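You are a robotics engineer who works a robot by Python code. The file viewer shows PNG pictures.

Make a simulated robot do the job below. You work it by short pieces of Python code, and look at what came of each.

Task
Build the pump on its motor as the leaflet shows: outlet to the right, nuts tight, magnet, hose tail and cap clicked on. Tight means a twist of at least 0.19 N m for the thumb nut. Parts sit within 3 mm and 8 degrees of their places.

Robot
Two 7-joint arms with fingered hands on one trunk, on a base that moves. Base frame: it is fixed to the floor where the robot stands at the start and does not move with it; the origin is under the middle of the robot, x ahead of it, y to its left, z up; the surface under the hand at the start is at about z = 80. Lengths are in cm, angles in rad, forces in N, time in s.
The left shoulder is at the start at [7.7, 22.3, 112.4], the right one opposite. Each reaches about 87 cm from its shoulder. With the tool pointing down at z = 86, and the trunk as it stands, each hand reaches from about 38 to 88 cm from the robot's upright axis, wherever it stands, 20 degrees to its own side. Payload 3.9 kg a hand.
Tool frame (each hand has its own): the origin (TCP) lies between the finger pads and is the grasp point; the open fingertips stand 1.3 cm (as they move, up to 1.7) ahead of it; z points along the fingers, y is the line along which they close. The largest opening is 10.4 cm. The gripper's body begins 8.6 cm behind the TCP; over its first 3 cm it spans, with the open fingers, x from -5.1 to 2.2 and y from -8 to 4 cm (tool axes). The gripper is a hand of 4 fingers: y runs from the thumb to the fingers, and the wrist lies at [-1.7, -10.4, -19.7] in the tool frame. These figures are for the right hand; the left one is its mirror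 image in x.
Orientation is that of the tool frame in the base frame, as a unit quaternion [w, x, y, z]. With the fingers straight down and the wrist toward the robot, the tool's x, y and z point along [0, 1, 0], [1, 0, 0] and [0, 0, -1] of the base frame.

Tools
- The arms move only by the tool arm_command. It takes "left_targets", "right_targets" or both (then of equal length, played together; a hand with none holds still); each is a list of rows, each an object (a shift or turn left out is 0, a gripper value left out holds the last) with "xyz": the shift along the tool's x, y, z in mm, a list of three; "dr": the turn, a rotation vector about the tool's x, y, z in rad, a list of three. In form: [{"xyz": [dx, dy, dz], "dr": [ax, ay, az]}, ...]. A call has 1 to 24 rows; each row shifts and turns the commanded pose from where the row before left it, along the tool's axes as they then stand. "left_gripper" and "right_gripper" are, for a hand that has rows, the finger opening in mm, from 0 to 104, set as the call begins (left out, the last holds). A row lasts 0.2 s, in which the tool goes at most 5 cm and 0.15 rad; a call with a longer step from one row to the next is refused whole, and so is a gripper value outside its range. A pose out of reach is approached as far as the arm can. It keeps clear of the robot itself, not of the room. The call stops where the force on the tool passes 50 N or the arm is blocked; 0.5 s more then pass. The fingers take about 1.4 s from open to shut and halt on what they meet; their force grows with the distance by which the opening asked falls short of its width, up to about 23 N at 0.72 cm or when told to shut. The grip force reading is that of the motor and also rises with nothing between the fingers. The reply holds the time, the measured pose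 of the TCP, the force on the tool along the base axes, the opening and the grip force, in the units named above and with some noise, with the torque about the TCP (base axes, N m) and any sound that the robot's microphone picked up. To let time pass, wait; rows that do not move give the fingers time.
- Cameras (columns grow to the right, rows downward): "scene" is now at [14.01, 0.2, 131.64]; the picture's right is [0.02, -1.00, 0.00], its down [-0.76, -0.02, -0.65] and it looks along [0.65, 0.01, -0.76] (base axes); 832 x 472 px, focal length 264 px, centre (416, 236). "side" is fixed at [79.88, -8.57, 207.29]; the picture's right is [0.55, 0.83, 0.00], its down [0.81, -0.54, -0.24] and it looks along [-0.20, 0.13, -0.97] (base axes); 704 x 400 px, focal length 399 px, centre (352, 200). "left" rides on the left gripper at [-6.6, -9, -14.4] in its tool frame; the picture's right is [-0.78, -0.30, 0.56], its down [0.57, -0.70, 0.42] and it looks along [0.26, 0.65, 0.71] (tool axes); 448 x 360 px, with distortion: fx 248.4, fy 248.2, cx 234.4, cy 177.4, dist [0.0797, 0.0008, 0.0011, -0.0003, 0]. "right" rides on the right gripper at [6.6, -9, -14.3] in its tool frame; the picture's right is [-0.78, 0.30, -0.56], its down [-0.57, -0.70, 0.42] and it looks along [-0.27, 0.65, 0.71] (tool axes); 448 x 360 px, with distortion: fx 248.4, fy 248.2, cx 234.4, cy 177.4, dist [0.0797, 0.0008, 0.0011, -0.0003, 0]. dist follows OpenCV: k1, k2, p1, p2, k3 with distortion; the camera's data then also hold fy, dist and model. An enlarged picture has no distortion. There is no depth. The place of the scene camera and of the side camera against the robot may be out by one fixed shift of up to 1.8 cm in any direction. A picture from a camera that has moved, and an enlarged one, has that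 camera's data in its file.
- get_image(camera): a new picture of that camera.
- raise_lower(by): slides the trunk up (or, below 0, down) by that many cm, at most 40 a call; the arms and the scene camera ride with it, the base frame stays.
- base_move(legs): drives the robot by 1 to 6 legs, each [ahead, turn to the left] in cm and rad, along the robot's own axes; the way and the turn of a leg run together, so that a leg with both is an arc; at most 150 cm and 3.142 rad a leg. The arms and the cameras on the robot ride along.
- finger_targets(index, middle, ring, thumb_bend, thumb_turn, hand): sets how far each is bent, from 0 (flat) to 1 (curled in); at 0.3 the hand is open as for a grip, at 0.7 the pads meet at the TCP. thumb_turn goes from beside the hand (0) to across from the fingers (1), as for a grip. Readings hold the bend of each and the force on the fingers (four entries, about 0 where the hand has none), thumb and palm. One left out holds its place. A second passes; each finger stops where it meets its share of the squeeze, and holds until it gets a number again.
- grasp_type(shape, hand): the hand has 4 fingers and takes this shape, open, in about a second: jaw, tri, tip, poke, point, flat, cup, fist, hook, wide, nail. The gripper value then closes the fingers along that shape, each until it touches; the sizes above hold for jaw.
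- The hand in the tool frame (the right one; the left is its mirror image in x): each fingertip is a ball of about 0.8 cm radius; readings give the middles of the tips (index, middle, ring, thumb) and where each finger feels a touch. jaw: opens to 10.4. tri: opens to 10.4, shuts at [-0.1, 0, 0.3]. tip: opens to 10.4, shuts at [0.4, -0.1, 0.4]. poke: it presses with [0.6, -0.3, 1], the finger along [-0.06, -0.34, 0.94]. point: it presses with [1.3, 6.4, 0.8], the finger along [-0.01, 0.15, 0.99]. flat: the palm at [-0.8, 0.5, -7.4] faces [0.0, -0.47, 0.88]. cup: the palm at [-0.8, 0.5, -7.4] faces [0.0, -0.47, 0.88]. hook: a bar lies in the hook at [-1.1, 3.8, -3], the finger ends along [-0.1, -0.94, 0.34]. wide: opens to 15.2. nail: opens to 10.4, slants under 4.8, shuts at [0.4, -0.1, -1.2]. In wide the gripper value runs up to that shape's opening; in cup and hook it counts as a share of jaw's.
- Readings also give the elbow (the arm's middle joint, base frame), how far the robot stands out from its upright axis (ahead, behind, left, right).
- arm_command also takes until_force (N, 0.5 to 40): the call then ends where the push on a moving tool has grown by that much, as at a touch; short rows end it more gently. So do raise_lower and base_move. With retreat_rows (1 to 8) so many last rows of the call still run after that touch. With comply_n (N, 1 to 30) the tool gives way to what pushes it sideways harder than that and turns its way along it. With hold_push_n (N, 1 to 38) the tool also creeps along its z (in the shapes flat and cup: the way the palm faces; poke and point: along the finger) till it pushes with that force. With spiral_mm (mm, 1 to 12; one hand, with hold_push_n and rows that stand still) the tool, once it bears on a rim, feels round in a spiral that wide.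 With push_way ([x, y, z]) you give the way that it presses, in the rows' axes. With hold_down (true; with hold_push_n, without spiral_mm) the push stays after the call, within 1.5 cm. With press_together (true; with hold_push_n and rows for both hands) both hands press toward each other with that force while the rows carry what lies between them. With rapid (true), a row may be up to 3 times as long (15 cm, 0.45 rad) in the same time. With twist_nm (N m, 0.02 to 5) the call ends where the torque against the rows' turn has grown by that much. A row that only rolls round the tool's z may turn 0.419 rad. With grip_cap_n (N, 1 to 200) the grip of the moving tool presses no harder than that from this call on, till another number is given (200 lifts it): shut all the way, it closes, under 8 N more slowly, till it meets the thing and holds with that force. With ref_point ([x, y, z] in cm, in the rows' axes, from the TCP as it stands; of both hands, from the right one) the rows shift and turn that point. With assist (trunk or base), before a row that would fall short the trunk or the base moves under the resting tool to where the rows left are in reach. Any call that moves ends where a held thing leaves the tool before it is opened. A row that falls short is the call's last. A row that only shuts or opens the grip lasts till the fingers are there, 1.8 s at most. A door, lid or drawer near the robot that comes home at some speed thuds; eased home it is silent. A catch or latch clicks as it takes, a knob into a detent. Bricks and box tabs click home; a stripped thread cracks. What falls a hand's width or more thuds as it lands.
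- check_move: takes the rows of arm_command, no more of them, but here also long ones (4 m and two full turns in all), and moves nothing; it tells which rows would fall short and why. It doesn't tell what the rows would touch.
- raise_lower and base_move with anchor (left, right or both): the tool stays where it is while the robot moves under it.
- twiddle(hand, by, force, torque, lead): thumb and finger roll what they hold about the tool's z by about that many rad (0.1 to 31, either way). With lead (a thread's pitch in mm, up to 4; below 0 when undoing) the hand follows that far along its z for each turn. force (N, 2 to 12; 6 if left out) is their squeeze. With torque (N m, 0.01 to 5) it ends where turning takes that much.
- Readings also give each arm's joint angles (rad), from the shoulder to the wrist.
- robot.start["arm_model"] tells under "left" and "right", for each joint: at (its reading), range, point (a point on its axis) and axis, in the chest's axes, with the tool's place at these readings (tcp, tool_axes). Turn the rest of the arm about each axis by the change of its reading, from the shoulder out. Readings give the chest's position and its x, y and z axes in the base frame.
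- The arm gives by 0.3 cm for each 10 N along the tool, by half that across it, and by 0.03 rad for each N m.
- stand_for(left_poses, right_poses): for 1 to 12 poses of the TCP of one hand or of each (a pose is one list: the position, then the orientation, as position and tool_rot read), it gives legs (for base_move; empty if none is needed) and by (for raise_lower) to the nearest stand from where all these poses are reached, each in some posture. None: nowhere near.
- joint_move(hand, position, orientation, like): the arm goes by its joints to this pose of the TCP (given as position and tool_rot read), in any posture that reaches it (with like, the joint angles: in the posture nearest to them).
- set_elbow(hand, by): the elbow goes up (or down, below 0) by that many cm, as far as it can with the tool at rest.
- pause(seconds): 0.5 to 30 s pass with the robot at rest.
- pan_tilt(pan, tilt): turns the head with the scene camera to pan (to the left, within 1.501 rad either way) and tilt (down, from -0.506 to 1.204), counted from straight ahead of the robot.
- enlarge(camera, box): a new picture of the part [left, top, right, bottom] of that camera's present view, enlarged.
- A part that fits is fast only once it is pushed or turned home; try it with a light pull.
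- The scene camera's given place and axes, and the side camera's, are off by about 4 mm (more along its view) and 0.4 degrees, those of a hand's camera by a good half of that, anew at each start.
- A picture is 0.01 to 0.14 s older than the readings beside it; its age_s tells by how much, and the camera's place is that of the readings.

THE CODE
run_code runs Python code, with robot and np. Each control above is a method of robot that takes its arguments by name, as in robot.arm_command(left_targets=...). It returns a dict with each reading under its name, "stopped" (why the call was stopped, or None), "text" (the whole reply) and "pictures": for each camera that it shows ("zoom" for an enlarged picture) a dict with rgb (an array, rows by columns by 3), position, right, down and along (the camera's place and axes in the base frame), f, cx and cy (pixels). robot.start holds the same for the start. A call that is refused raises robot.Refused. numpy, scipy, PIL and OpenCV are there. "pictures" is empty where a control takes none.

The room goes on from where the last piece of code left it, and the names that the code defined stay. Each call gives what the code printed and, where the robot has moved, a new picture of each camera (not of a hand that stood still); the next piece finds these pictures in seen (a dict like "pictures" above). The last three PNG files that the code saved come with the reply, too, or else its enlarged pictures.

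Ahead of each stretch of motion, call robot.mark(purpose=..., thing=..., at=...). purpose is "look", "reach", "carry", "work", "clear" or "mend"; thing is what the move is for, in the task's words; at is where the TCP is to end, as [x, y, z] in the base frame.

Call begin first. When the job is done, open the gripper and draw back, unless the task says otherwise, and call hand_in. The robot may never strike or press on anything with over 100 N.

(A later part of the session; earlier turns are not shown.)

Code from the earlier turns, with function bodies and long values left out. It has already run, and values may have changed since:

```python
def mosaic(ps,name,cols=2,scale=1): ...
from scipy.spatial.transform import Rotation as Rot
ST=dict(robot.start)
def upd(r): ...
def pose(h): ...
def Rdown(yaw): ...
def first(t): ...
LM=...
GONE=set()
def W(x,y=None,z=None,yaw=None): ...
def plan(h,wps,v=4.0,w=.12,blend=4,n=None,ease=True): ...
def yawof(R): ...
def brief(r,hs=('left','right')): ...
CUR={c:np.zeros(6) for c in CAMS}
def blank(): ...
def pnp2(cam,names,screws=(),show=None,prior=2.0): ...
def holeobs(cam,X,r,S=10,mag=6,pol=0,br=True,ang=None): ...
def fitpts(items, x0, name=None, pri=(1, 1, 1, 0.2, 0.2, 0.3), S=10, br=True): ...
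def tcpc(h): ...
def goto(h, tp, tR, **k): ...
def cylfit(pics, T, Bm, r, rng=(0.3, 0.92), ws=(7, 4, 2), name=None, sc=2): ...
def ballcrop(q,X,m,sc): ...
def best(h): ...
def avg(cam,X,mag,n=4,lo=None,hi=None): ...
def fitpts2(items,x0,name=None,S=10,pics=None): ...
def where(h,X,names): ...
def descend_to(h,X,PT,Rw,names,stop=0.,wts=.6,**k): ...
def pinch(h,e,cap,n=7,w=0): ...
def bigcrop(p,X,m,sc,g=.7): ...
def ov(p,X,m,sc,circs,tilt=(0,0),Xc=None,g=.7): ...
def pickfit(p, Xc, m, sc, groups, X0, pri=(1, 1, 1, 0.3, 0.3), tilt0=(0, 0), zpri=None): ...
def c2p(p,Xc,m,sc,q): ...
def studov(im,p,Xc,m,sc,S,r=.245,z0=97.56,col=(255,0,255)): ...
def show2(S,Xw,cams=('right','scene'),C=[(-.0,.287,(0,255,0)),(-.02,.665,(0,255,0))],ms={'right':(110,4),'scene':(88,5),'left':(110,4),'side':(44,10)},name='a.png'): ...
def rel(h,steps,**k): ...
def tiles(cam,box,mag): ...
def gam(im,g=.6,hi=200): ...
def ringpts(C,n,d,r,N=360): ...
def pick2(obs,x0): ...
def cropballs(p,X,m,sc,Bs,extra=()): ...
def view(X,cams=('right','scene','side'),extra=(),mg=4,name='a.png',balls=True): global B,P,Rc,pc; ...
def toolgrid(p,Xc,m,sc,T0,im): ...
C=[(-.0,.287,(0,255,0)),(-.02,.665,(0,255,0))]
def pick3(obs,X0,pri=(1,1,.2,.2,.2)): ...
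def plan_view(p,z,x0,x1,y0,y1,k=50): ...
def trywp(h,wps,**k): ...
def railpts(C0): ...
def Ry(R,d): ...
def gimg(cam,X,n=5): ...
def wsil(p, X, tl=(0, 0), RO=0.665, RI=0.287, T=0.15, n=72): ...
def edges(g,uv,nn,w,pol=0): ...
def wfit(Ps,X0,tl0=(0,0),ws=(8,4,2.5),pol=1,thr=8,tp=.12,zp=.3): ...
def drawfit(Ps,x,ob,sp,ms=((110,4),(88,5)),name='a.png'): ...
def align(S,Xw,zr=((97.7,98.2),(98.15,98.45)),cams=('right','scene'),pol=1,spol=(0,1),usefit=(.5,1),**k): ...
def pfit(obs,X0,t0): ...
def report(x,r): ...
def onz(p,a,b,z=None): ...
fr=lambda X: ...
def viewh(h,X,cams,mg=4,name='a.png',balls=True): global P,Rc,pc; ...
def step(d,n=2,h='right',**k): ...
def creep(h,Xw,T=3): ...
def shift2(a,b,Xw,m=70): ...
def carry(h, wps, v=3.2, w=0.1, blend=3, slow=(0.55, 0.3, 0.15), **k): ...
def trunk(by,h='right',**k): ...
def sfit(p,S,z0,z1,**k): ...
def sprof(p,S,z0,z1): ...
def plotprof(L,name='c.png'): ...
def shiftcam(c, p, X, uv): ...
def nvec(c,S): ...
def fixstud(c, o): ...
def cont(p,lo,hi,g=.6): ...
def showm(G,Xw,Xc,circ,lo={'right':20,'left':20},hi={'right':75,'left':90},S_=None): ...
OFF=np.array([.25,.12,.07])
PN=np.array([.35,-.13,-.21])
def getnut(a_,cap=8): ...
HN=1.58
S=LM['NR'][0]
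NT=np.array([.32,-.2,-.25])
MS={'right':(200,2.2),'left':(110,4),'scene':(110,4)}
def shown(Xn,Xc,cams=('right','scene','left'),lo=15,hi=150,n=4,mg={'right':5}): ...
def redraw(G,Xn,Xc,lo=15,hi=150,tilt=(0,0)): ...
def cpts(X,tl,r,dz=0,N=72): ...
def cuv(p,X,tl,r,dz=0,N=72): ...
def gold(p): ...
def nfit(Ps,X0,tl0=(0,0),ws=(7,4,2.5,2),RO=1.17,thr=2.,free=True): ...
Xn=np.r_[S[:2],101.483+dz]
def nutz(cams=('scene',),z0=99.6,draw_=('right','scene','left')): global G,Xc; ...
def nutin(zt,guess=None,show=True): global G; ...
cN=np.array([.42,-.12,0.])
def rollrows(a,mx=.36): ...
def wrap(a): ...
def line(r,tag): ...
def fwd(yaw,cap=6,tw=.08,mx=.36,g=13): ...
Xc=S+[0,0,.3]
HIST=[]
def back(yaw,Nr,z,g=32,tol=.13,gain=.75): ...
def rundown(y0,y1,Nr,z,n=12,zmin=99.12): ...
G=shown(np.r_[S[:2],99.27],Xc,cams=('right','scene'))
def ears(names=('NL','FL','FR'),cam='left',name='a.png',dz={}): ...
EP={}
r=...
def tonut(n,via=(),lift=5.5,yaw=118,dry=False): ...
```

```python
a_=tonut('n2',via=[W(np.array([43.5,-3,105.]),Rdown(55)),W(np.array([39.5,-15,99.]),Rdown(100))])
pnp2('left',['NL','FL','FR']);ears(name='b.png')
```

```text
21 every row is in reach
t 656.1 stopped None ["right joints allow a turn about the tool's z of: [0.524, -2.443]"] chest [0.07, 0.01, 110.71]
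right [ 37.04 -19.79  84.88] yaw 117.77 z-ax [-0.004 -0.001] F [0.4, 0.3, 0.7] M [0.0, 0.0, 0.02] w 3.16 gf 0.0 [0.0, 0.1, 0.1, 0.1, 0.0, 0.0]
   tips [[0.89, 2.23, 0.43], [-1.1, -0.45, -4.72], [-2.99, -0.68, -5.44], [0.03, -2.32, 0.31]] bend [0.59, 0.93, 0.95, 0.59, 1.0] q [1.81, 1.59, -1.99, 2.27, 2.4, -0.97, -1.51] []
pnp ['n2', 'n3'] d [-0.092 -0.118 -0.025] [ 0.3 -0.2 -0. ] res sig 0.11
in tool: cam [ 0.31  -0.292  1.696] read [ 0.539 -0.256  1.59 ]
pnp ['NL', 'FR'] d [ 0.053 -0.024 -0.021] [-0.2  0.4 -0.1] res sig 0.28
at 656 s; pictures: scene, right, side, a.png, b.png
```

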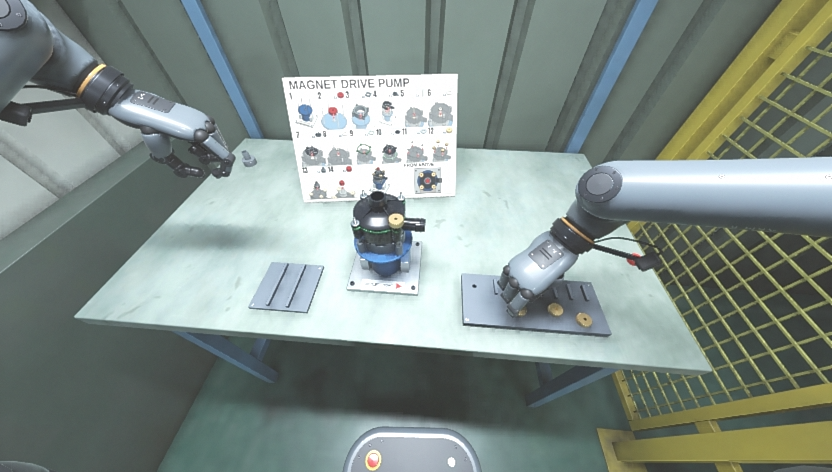

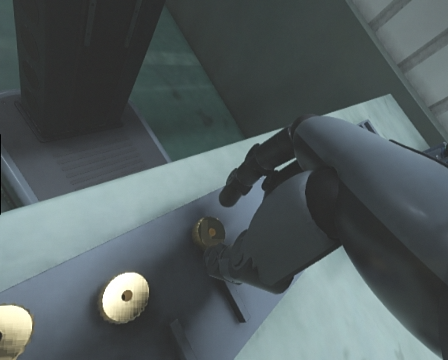

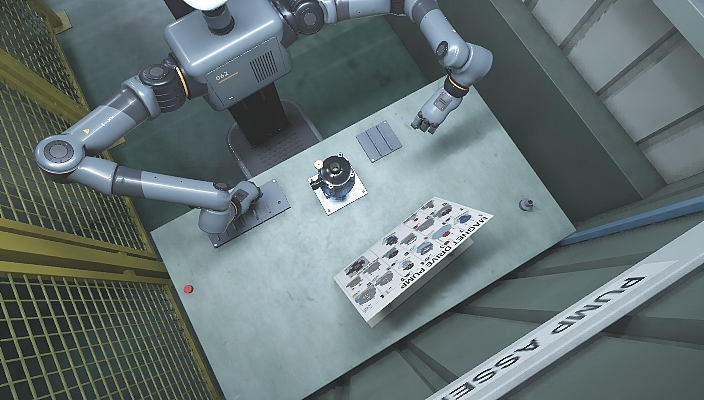

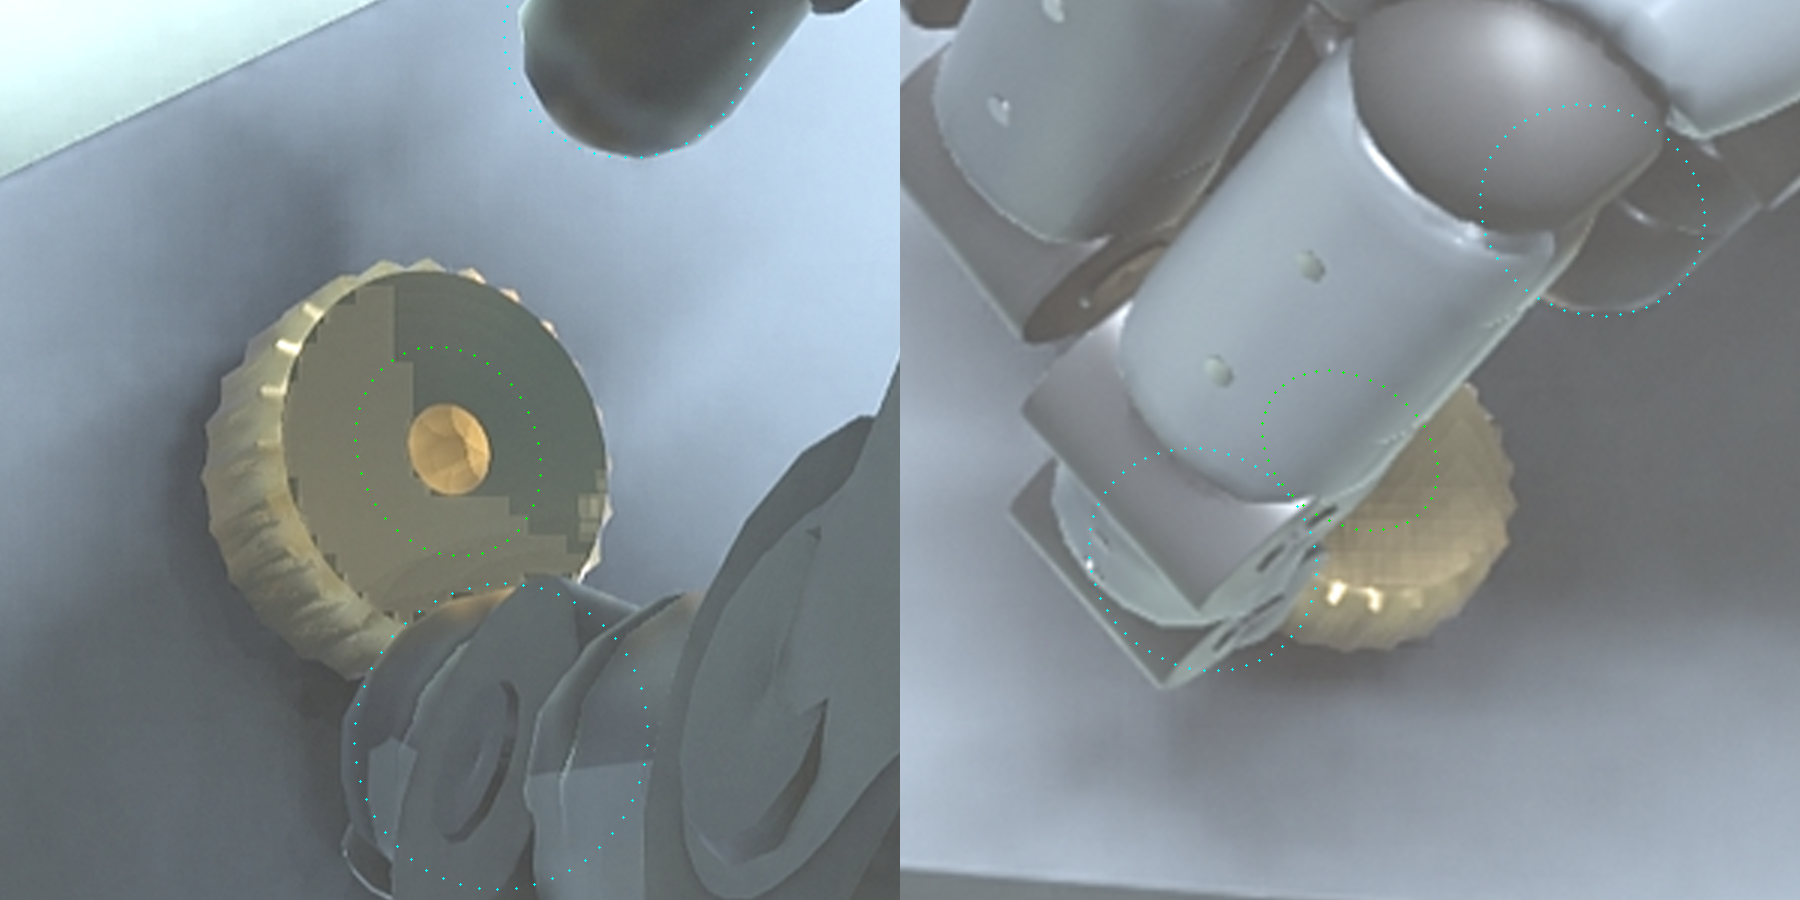

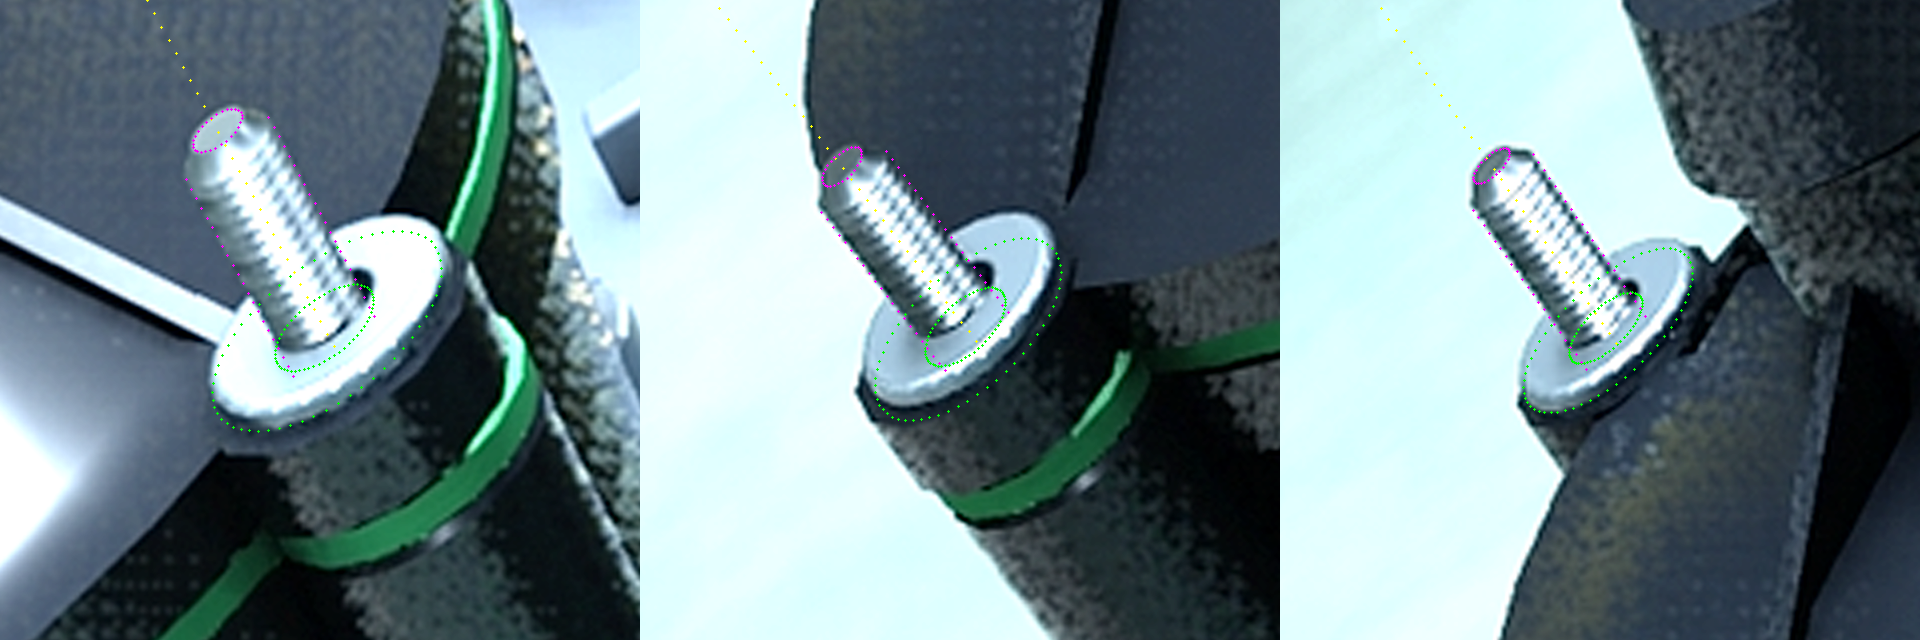

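```python
getnut(a_)
GONE.add('n2')
def tostud(name,yaw,via,hover=1.0,off=(0,0,0),dry=False,**k):
    global S,Xn,Xc,G
    S=LM[name][0];R=Rdown(yaw);tp=S+[0,0,hover+HN]-R@NT+OFF+np.array(off)
    p0,R0=pose('right');wps=[W(p0+[0,0,10],R0)]+via+[W(tp,R)]
    if dry: return carry('right',wps,v=3.8,w=.125,slow=(.4,),dry=True)
    robot.mark(purpose='carry',thing='thumb nut',at=[float(a) for a in tp])
    r=carry('right',wps,v=3.8,w=.125,slow=(.4,))
    pc,Rc=tcpc('right');Xn=pc+Rc@NT;print(Xn,Xn-S)
    Xc=S+[0,0,1.0];G=shown(Xn,Xc,**k)
assert min(ST['right_finger forces'][0],ST['right_finger forces'][4])>3
NT=np.array([.32,-.2,-.22])
tostud('FL',122,[W(np.array([42.,-9,105.5]),Rdown(121)),W(np.array([51.,5,105.5]),Rdown(122))],off=(.15,-.05,0))
L=[]
for c in('right','scene','left'):
    n,o,g=sprof(G[c],S,98.0,98.55);L.append((o,g,0));print(c,n)
plotprof(L,'c.png')
```

```text
t 657.3 stopped None ["right joints allow a turn about the tool's z of: [0.698, -2.618]"] chest [0.08, 0.0, 110.71]
right [ 37.26 -19.93  83.12] yaw 117.77 z-ax [-0.004 -0.001] F [-0.3, 0.1, -0.3] M [0.02, 0.0, -0.03] w 3.16 gf 0.0 [0.0, 0.1, 0.0, 0.0, 0.0, 0.1]
   tips [[0.89, 2.23, 0.43], [-1.1, -0.45, -4.72], [-2.99, -0.68, -5.44], [0.03, -2.32, 0.31]] bend [0.59, 0.93, 0.95, 0.59, 1.0] q [1.76, 1.55, -2.0, 2.25, 2.39, -0.93, -1.53] []
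t 658.8 stopped None ["right joints allow a turn about the tool's z of: [0.698, -2.618]"] chest [0.07, 0.0, 110.71]
right [ 37.25 -19.94  83.13] yaw 117.77 z-ax [-0.002 -0.001] F [0.1, 0.4, 0.2] M [-0.01, -0.01, -0.04] w 1.92 gf 7.9 [7.5, 0.0, 0.0, 0.0, 7.4, 0.1]
   tips [[0.84, 1.67, 0.38], [-1.12, -0.42, -5.34], [-3.0, -0.68, -6.13], [-0.13, -1.75, 0.39]] bend [0.63, 0.97, 1.0, 0.62, 1.0] q [1.76, 1.55, -2.0, 2.25, 2.39, -0.93, -1.53] [('right_mean force', [0.09, 0.15, 0.13]), ('right_touch', [[0.58, 1.23, 0.41], None, None, [0.01, -1.23, 0.26]])]
t 662.6 stopped None ["right joints allow a turn about the tool's z of: [1.92, -0.873]"] chest [-0.06, -0.05, 110.84]
right [ 52.07  10.07 101.32] yaw 121.91 z-ax [ 0.001 -0.002] F [-0.7, 0.0, -0.3] M [0.01, -0.03, -0.02] w 1.78 gf 7.7 [7.3, 0.0, 0.1, 0.0, 7.2, 0.0]
   tips [[0.81, 1.6, 0.41], [-1.12, -0.31, -5.71], [-3.05, -0.38, -6.53], [-0.01, -1.82, 0.28]] bend [0.63, 1.0, 1.0, 0.63, 1.0] q [1.8, 0.6, -1.37, 1.33, 2.44, -1.29, -1.09] [('right_touch', [[0.64, 1.04, 0.38], None, None, [0.15, -1.16, 0.25]])]
[ 51.607   9.473 101.403] [0.098 0.173 2.467]
right [-1.     0.027  0.   ]
scene [-0.263  0.965  0.   ]
left [0.963 0.27  0.   ]
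at 663 s; pictures: scene, right, side, a.png, b.png, c.png
```

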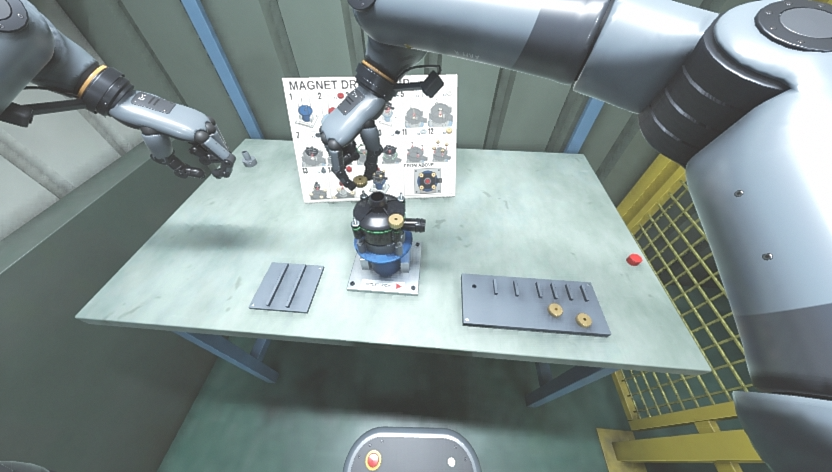

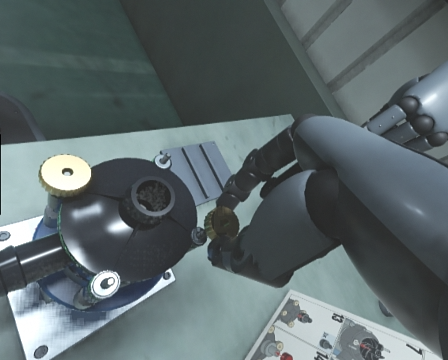

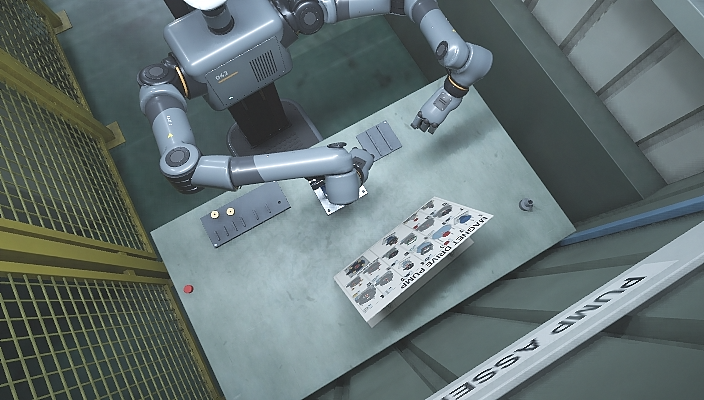

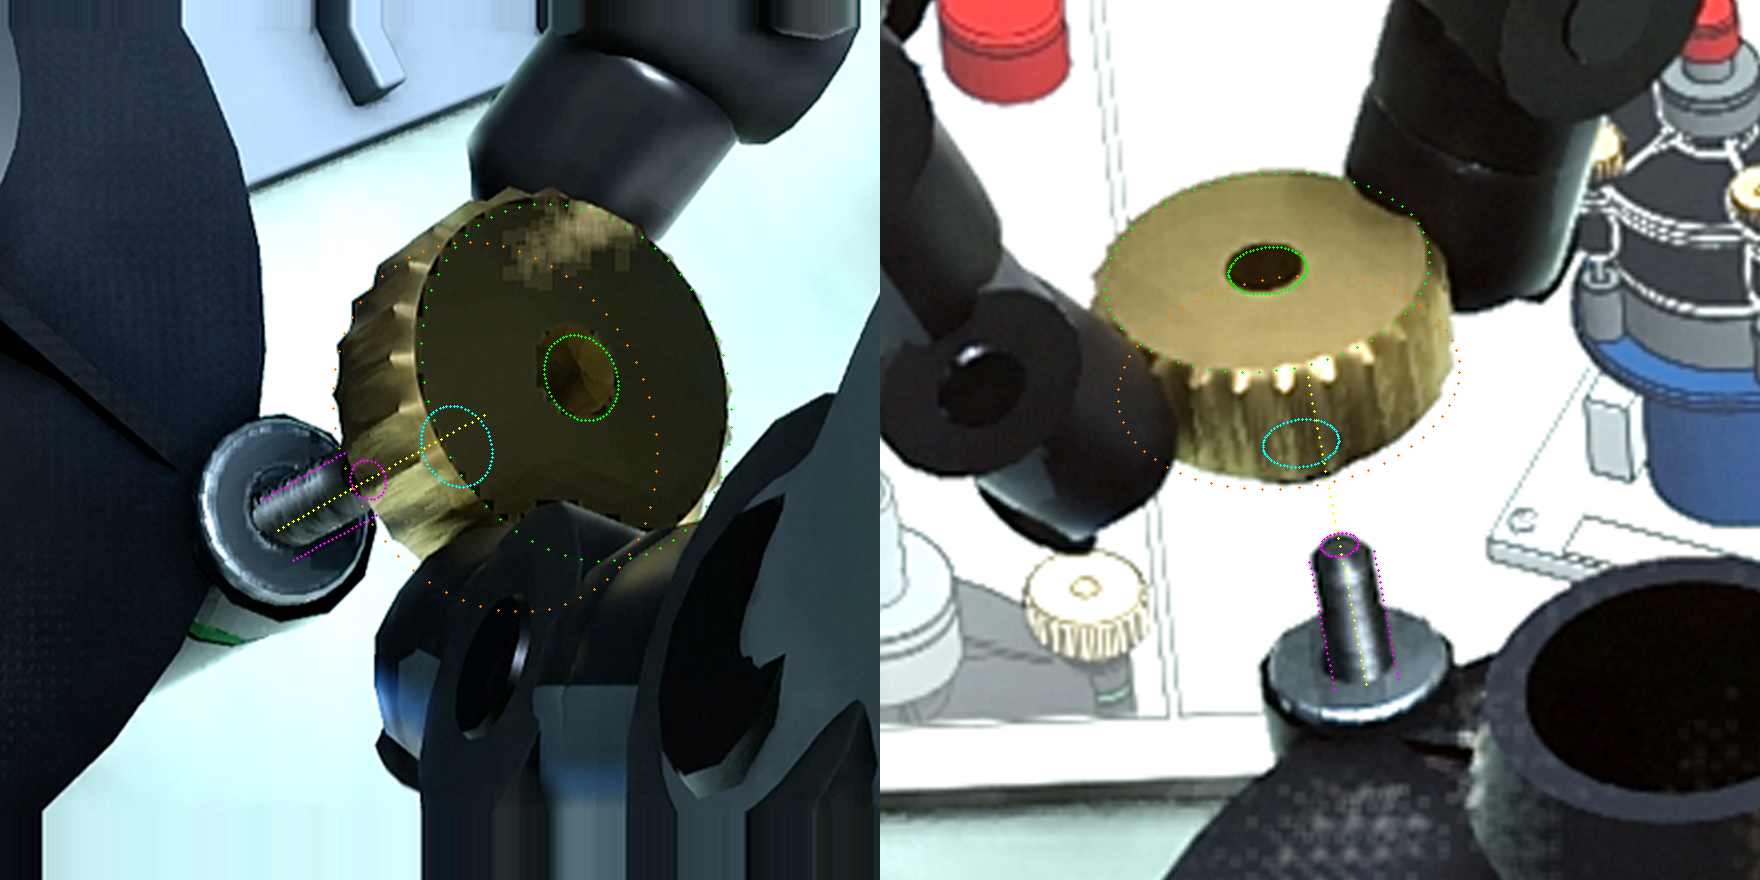

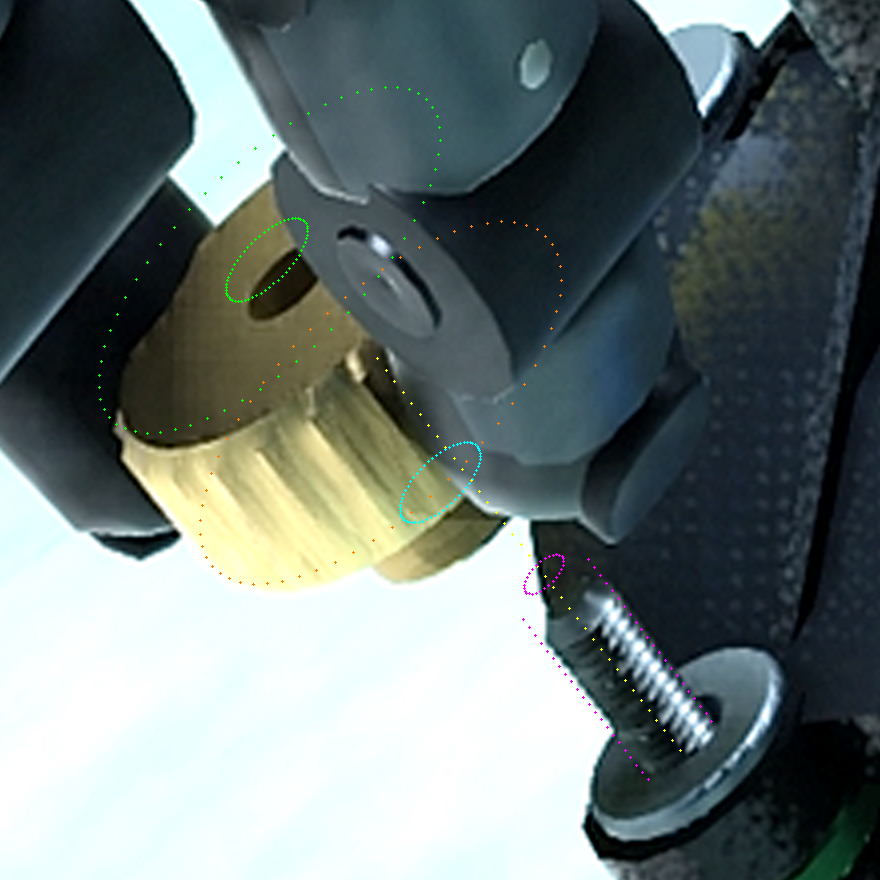

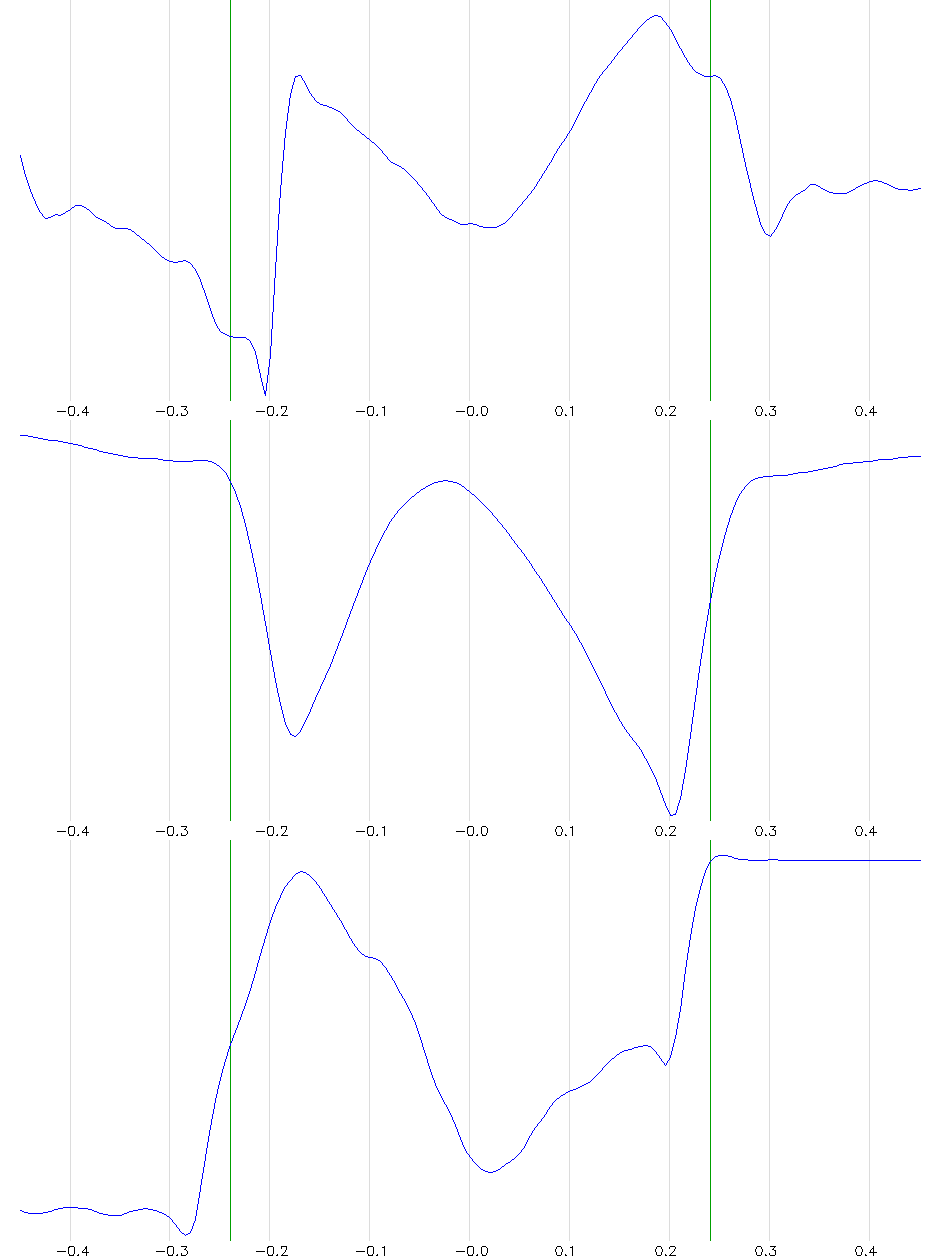

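```python
def nutoff(G,X0s,offs):
    A=[];b=[];tl=[];xs={}
    for c,o in offs.items():
        x,ob=nfit([G[c]],X0s[c] if isinstance(X0s,dict) else X0s,ws=(8,5,3,2));xs[c]=x;tl.append(x[3:5])
    t=np.mean(tl,0)
    for c,o in offs.items():
        d=S-G[c]['position'];n=np.array([-d[1],d[0],0]);n/=np.linalg.norm(n);x=xs[c]
        B=x[:3]+Rot.from_rotvec([t[0],t[1],0]).apply([0,0,-HN]);A.append(n[:2]);b.append(n@(B-S)-o)
    e=np.linalg.lstsq(np.array(A),np.array(b),rcond=None)[0];print('nut bottom - stud',e,'per view',np.round(b,3),'tilt',np.degrees(t).round(1));return e,xs
e,xs=nutoff(G,Xn,{'right':.045,'scene':.015})
X1=onz(G['left'],c2p(G['left'],Xc,*MS['left'],(289,278)),101.4);print('left',nvec('left',S)@(X1-S)+.022,nvec('left',S)[:2]@e)
blank()
```

```text
nut top [ 51.528   9.131 101.837] tilt [ 1.  -0.7] r 1.130 n [[73, 22]] med 0.15
nut top [ 51.619   9.51  101.436] tilt [ 0.5 -0.2] r 1.175 n [[69, 36]] med 0.27
nut bottom - stud [0.086 0.205] per view [-0.08   0.176] tilt [ 0.8 -0.4]
left 0.12847652648476687 0.1377399910402591
at 663 s; pictures: z.png
```

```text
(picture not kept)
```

```python
def seatnut(e,top):
    p0=pose('right')[0];d=np.r_[-np.array(e),0]
    robot.mark(purpose='carry',thing='thumb nut',at=[float(a) for a in p0+d+[0,0,99.6-top]])
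    r=rel('right',[d+[0,0,-.3],[0,0,-.3],[0,0,-.2],[0,0,-.2],[0,0,-.2],[0,0,-.25],[0,0,-.2]]+[[0,0,-.1]]*6,until_force=3)
    dz=pose('right')[0][2]-p0[2];print('moved',pose('right')[0]-p0,'top ~',top+dz);return top+dz
zt=seatnut(e,101.42)
zt=nutz(z0=zt,draw_=('scene','left'))
p,R=pose('right');T=ST.get('right_touch');print('axis',p+R@cN,'touch mid',(np.array(T[0])+T[3])/2)
```

```text
t 665.7 stopped stopped in row 13 (right hand): the force on the tool changed by as much as was asked; the commanded pose now lies on the row's line, as far along as the tool got ["right joints allow a turn about the tool's z of: [1.92, -1.047]", "stopped in row 13 (right hand): the force on the tool changed by as much as was asked; the commanded pose now lies on the row's line, as far along as the tool got"] chest [-0.07, -0.02, 110.83]
right [52.01  9.72 99.32] yaw 121.91 z-ax [ 0.001 -0.002] F [-0.6, 2.6, 0.4] M [0.04, -0.01, 0.05] w 1.74 gf 8.5 [8.4, 0.0, 0.1, 0.1, 7.1, 0.0]
   tips [[0.77, 1.71, 0.49], [-1.12, -0.31, -5.71], [-3.05, -0.38, -6.53], [-0.06, -1.8, 0.29]] bend [0.63, 1.0, 1.0, 0.63, 1.0] q [1.77, 0.61, -1.37, 1.36, 2.41, -1.26, -1.1] [('right_touch', [[0.64, 1.24, 0.5], None, None, [0.23, -1.25, 0.31]])]
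moved [-0.06 -0.35 -2.  ] top ~ 99.42
nut top [51.633  9.344 99.498] tilt [-0.1  0.5] r 1.178 n [[75, 36]] med 0.43
scene top z on the stud axis 99.601 side [-0.002  0.009]
axis [51.717  9.396 99.32 ] touch mid [ 0.435 -0.005  0.405]
at 666 s; pictures: scene, right, side, a.png
```

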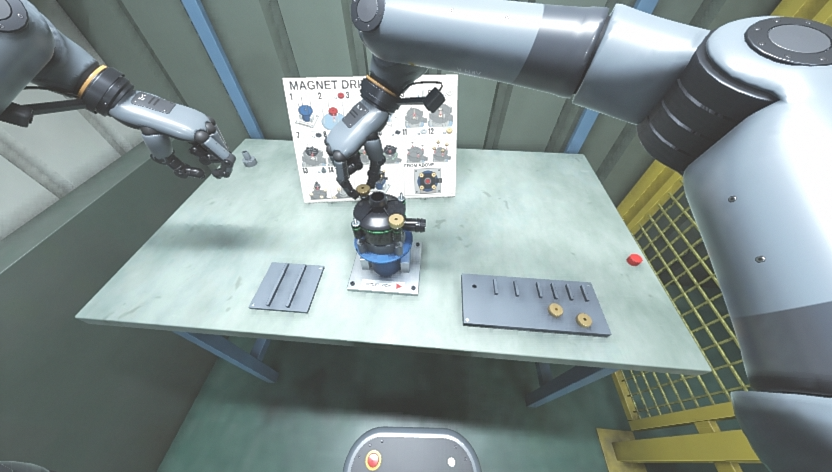

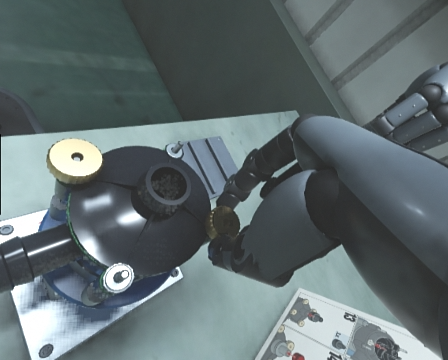

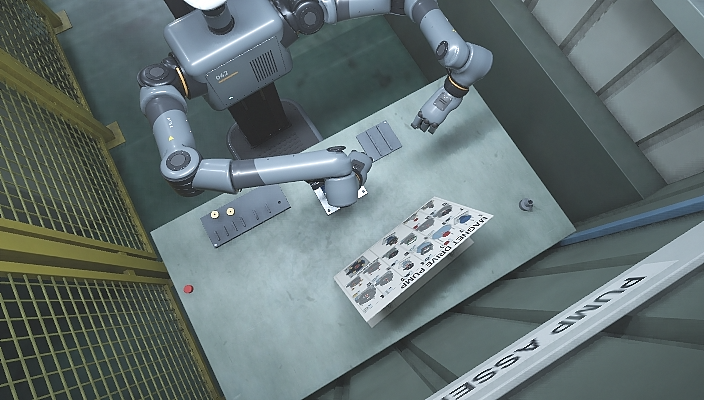

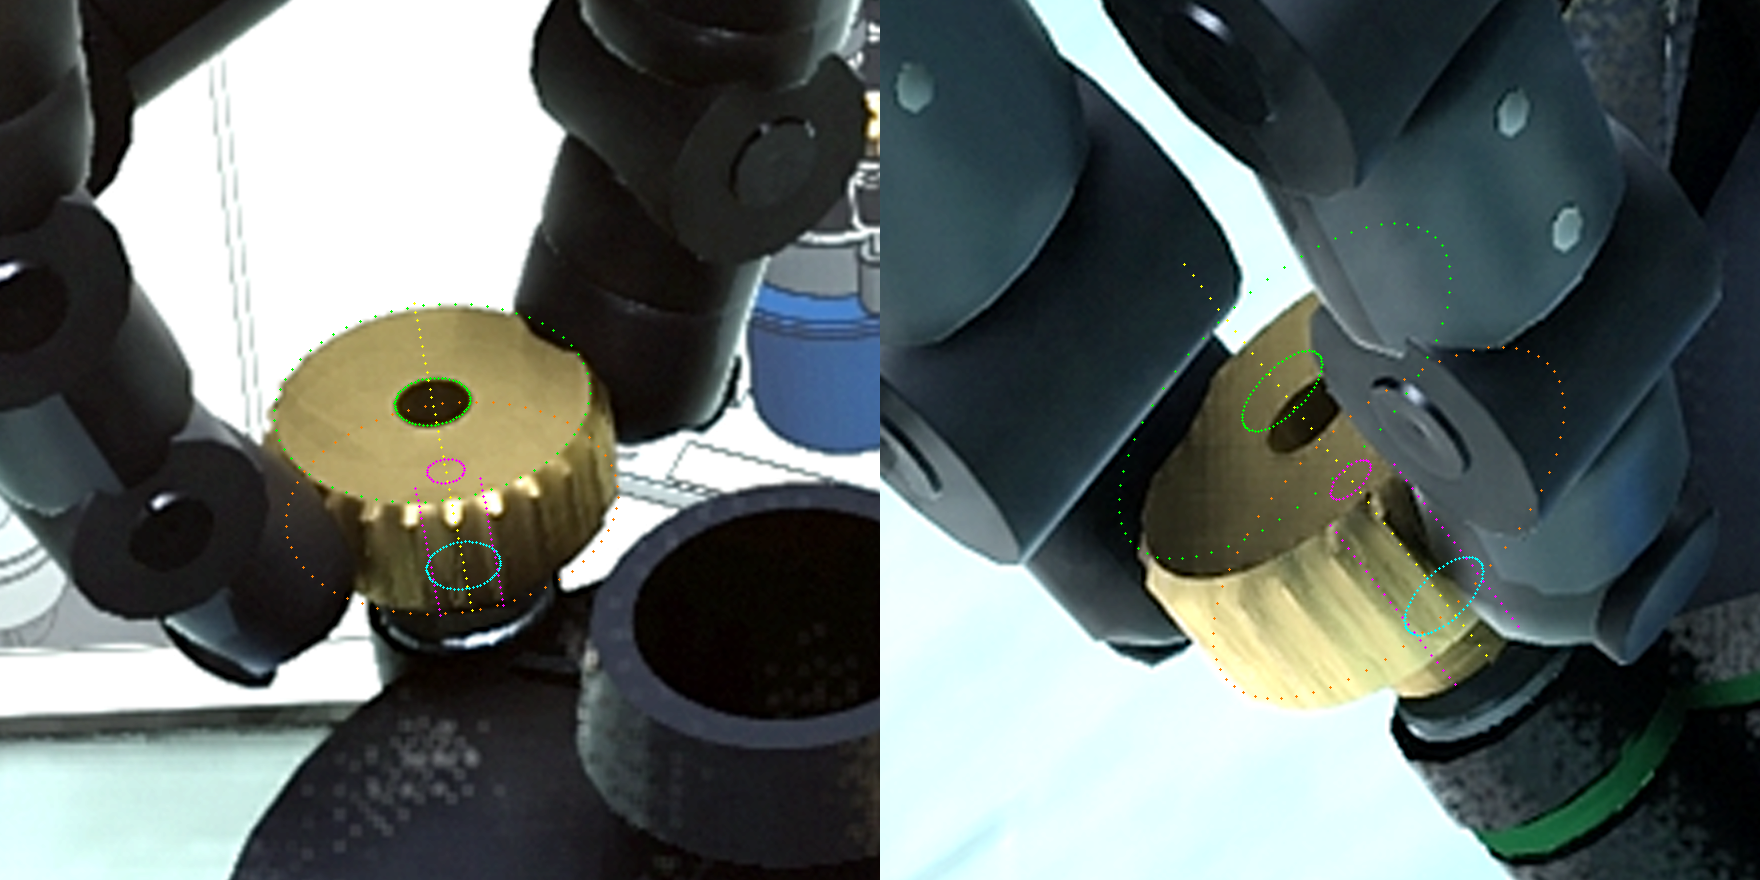

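```python
Nr=np.array([51.66,9.48,99.5]);p,R=pose('right');HIST[:]=[p+R@cN]
robot.mark(purpose='work',thing='thumb nut',at=[float(Nr[0]),float(Nr[1]),99.15])
r=fwd(84,cap=6,mx=.25)
k=rundown(172,84,Nr,99.42,n=12);print(k)
zt=nutz(z0=99.6-.02*k,draw_=('scene','left'))
ears(('NL','FR'),name='b.png')
```

```text
fwd  t667.2 yaw 84.2 axis [51.63  9.14 99.41] F [0.4, 0.5, -1.2] Mz 0.02 w 2.0 [7.1, 0.0, 0.0, 5.8] [[0.73, 1.31, 0.41], None, None, [0.35, -1.06, 0.22]]  []
back t670.1 yaw 171.8 axis [51.59  9.32 99.35] F [-0.3, -0.3, -0.4] Mz 0.0 w 3.41 [0.1, 0.1, 0.0, 0.1] None  []
fwd  t672.5 yaw 84.2 axis [51.67  9.53 99.26] F [-2.1, 0.0, -0.4] Mz 0.01 w 2.17 [4.8, 0.1, 0.0, 4.4] [[0.66, 1.08, 0.46], None, None, [0.19, -1.18, 0.21]]  []
back t675.3 yaw 172.0 axis [51.61  9.51 99.34] F [0.5, 0.3, 1.3] Mz 0.01 w 3.37 [0.1, 0.0, 0.0, 0.1] None  []
fwd  t677.7 yaw 83.8 axis [51.71  9.33 99.31] F [-1.6, 0.8, -0.3] Mz 0.03 w 2.04 [5.1, 0.1, 0.0, 4.2] [[0.69, 1.11, 0.34], None, None, [0.0, -1.23, 0.26]]  []
back t680.4 yaw 172.1 axis [51.81  9.45 99.44] F [0.1, -0.8, -1.4] Mz 0.0 w 3.18 [0.0, 0.1, 0.0, 0.1] None  []
fwd  t683.0 yaw 84.3 axis [51.67  9.34 99.42] F [-0.1, 1.1, 0.5] Mz 0.03 w 2.15 [3.1, 0.1, 0.0, 2.2] [[0.67, 1.08, 0.47], None, None, [0.11, -1.23, 0.18]]  []
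back t685.7 yaw 171.9 axis [51.57  9.37 99.45] F [-0.3, -0.7, -0.3] Mz -0.01 w 3.18 [0.1, 0.0, 0.0, 0.0] None  []
fwd  t688.2 yaw 83.9 axis [51.76  9.42 99.36] F [-1.7, -0.3, -0.6] Mz 0.0 w 1.9 [5.0, 0.1, 0.0, 4.8] [[0.75, 1.04, 0.37], None, None, [0.04, -1.24, 0.37]]  []
back t690.9 yaw 172.0 axis [51.71  9.33 99.41] F [0.3, 0.5, 0.0] Mz -0.03 w 3.11 [0.0, 0.1, 0.0, 0.0] None  []
fwd  t693.4 yaw 84.0 axis [51.69  9.29 99.52] F [-1.2, -1.2, 0.6] Mz 0.05 w 1.85 [5.2, 0.0, 0.0, 6.2] [[0.71, 1.1, 0.36], None, None, [-0.08, -1.17, 0.32]]  []
back t696.6 yaw 172.0 axis [51.61  9.4  99.3 ] F [0.0, 0.3, -1.1] Mz 0.01 w 2.97 [0.1, 0.0, 0.0, 0.1] None  []
fwd  t699.2 yaw 84.2 axis [51.65  9.4  99.23] F [-0.5, 0.8, -0.2] Mz 0.03 w 1.97 [6.4, 0.0, 0.0, 5.5] [[0.69, 1.05, 0.45], None, None, [-0.03, -1.28, 0.24]]  []
back t701.9 yaw 172.0 axis [51.54  9.35 99.33] F [0.1, 0.3, 0.5] Mz 0.0 w 3.14 [0.0, 0.0, 0.0, 0.0] None  []
fwd  t704.8 yaw 83.9 axis [51.62  9.38 99.25] F [-0.2, 0.2, -0.3] Mz 0.01 w 1.97 [5.8, 0.0, 0.0, 6.1] [[0.74, 1.06, 0.39], None, None, [0.03, -1.31, 0.29]]  []
back t707.5 yaw 171.8 axis [51.71  9.54 99.21] F [0.4, -0.2, -0.9] Mz -0.01 w 3.06 [0.0, 0.1, 0.0, 0.1] None  []
fwd  t710.6 yaw 83.9 axis [51.53  9.4  99.23] F [2.2, -0.1, -0.6] Mz 0.06 w 1.98 [5.2, 0.0, 0.1, 5.8] [[0.72, 1.01, 0.38], None, None, [-0.02, -1.36, 0.21]]  []
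back t714.0 yaw 172.1 axis [51.64  9.43 99.31] F [0.0, -0.4, 0.1] Mz 0.02 w 3.18 [0.0, 0.1, 0.1, 0.1] None  []
fwd  t716.3 yaw 83.9 axis [51.74  9.36 99.42] F [-0.4, 0.2, -1.2] Mz 0.01 w 1.91 [2.2, 0.0, 0.1, 2.2] [[0.61, 1.1, 0.39], None, None, [0.13, -1.31, 0.39]]  []
back t719.0 yaw 172.3 axis [51.51  9.48 99.42] F [1.1, 0.5, 0.0] Mz 0.03 w 3.08 [0.0, 0.1, 0.0, 0.0] None  []
fwd  t721.5 yaw 83.8 axis [51.78  9.4  99.33] F [-0.7, 0.9, 0.5] Mz 0.03 w 1.81 [5.7, 0.1, 0.1, 5.3] [[0.73, 0.96, 0.39], None, None, [-0.04, -1.34, 0.36]]  []
back t724.4 yaw 171.8 axis [51.82  9.39 99.22] F [-0.4, -0.1, 0.1] Mz -0.01 w 3.19 [0.1, 0.1, 0.0, 0.0] None  []
fwd  t727.0 yaw 84.3 axis [51.77  9.43 99.29] F [-0.5, -0.4, 0.6] Mz 0.02 w 1.96 [4.9, 0.1, 0.0, 5.8] [[0.8, 0.97, 0.43], None, None, [0.12, -1.44, 0.22]]  []
back t729.7 yaw 171.7 axis [51.64  9.43 99.16] F [0.5, 0.1, -0.4] Mz 0.03 w 3.17 [0.0, 0.0, 0.0, 0.0] None  []
fwd  t732.0 yaw 84.2 axis [51.72  9.46 99.19] F [0.5, -0.6, 0.5] Mz 0.04 w 2.11 [3.0, 0.1, 0.1, 3.4] [[0.59, 1.14, 0.44], None, None, [0.09, -1.26, 0.18]]  []
12
nut top [51.451  9.294 99.444] tilt [-0.2  0.5] r 1.172 n [[73, 36]] med 0.13
scene top z on the stud axis 99.399 side [-0.002  0.009]
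at 732 s; pictures: scene, right, side, a.png, b.png
```

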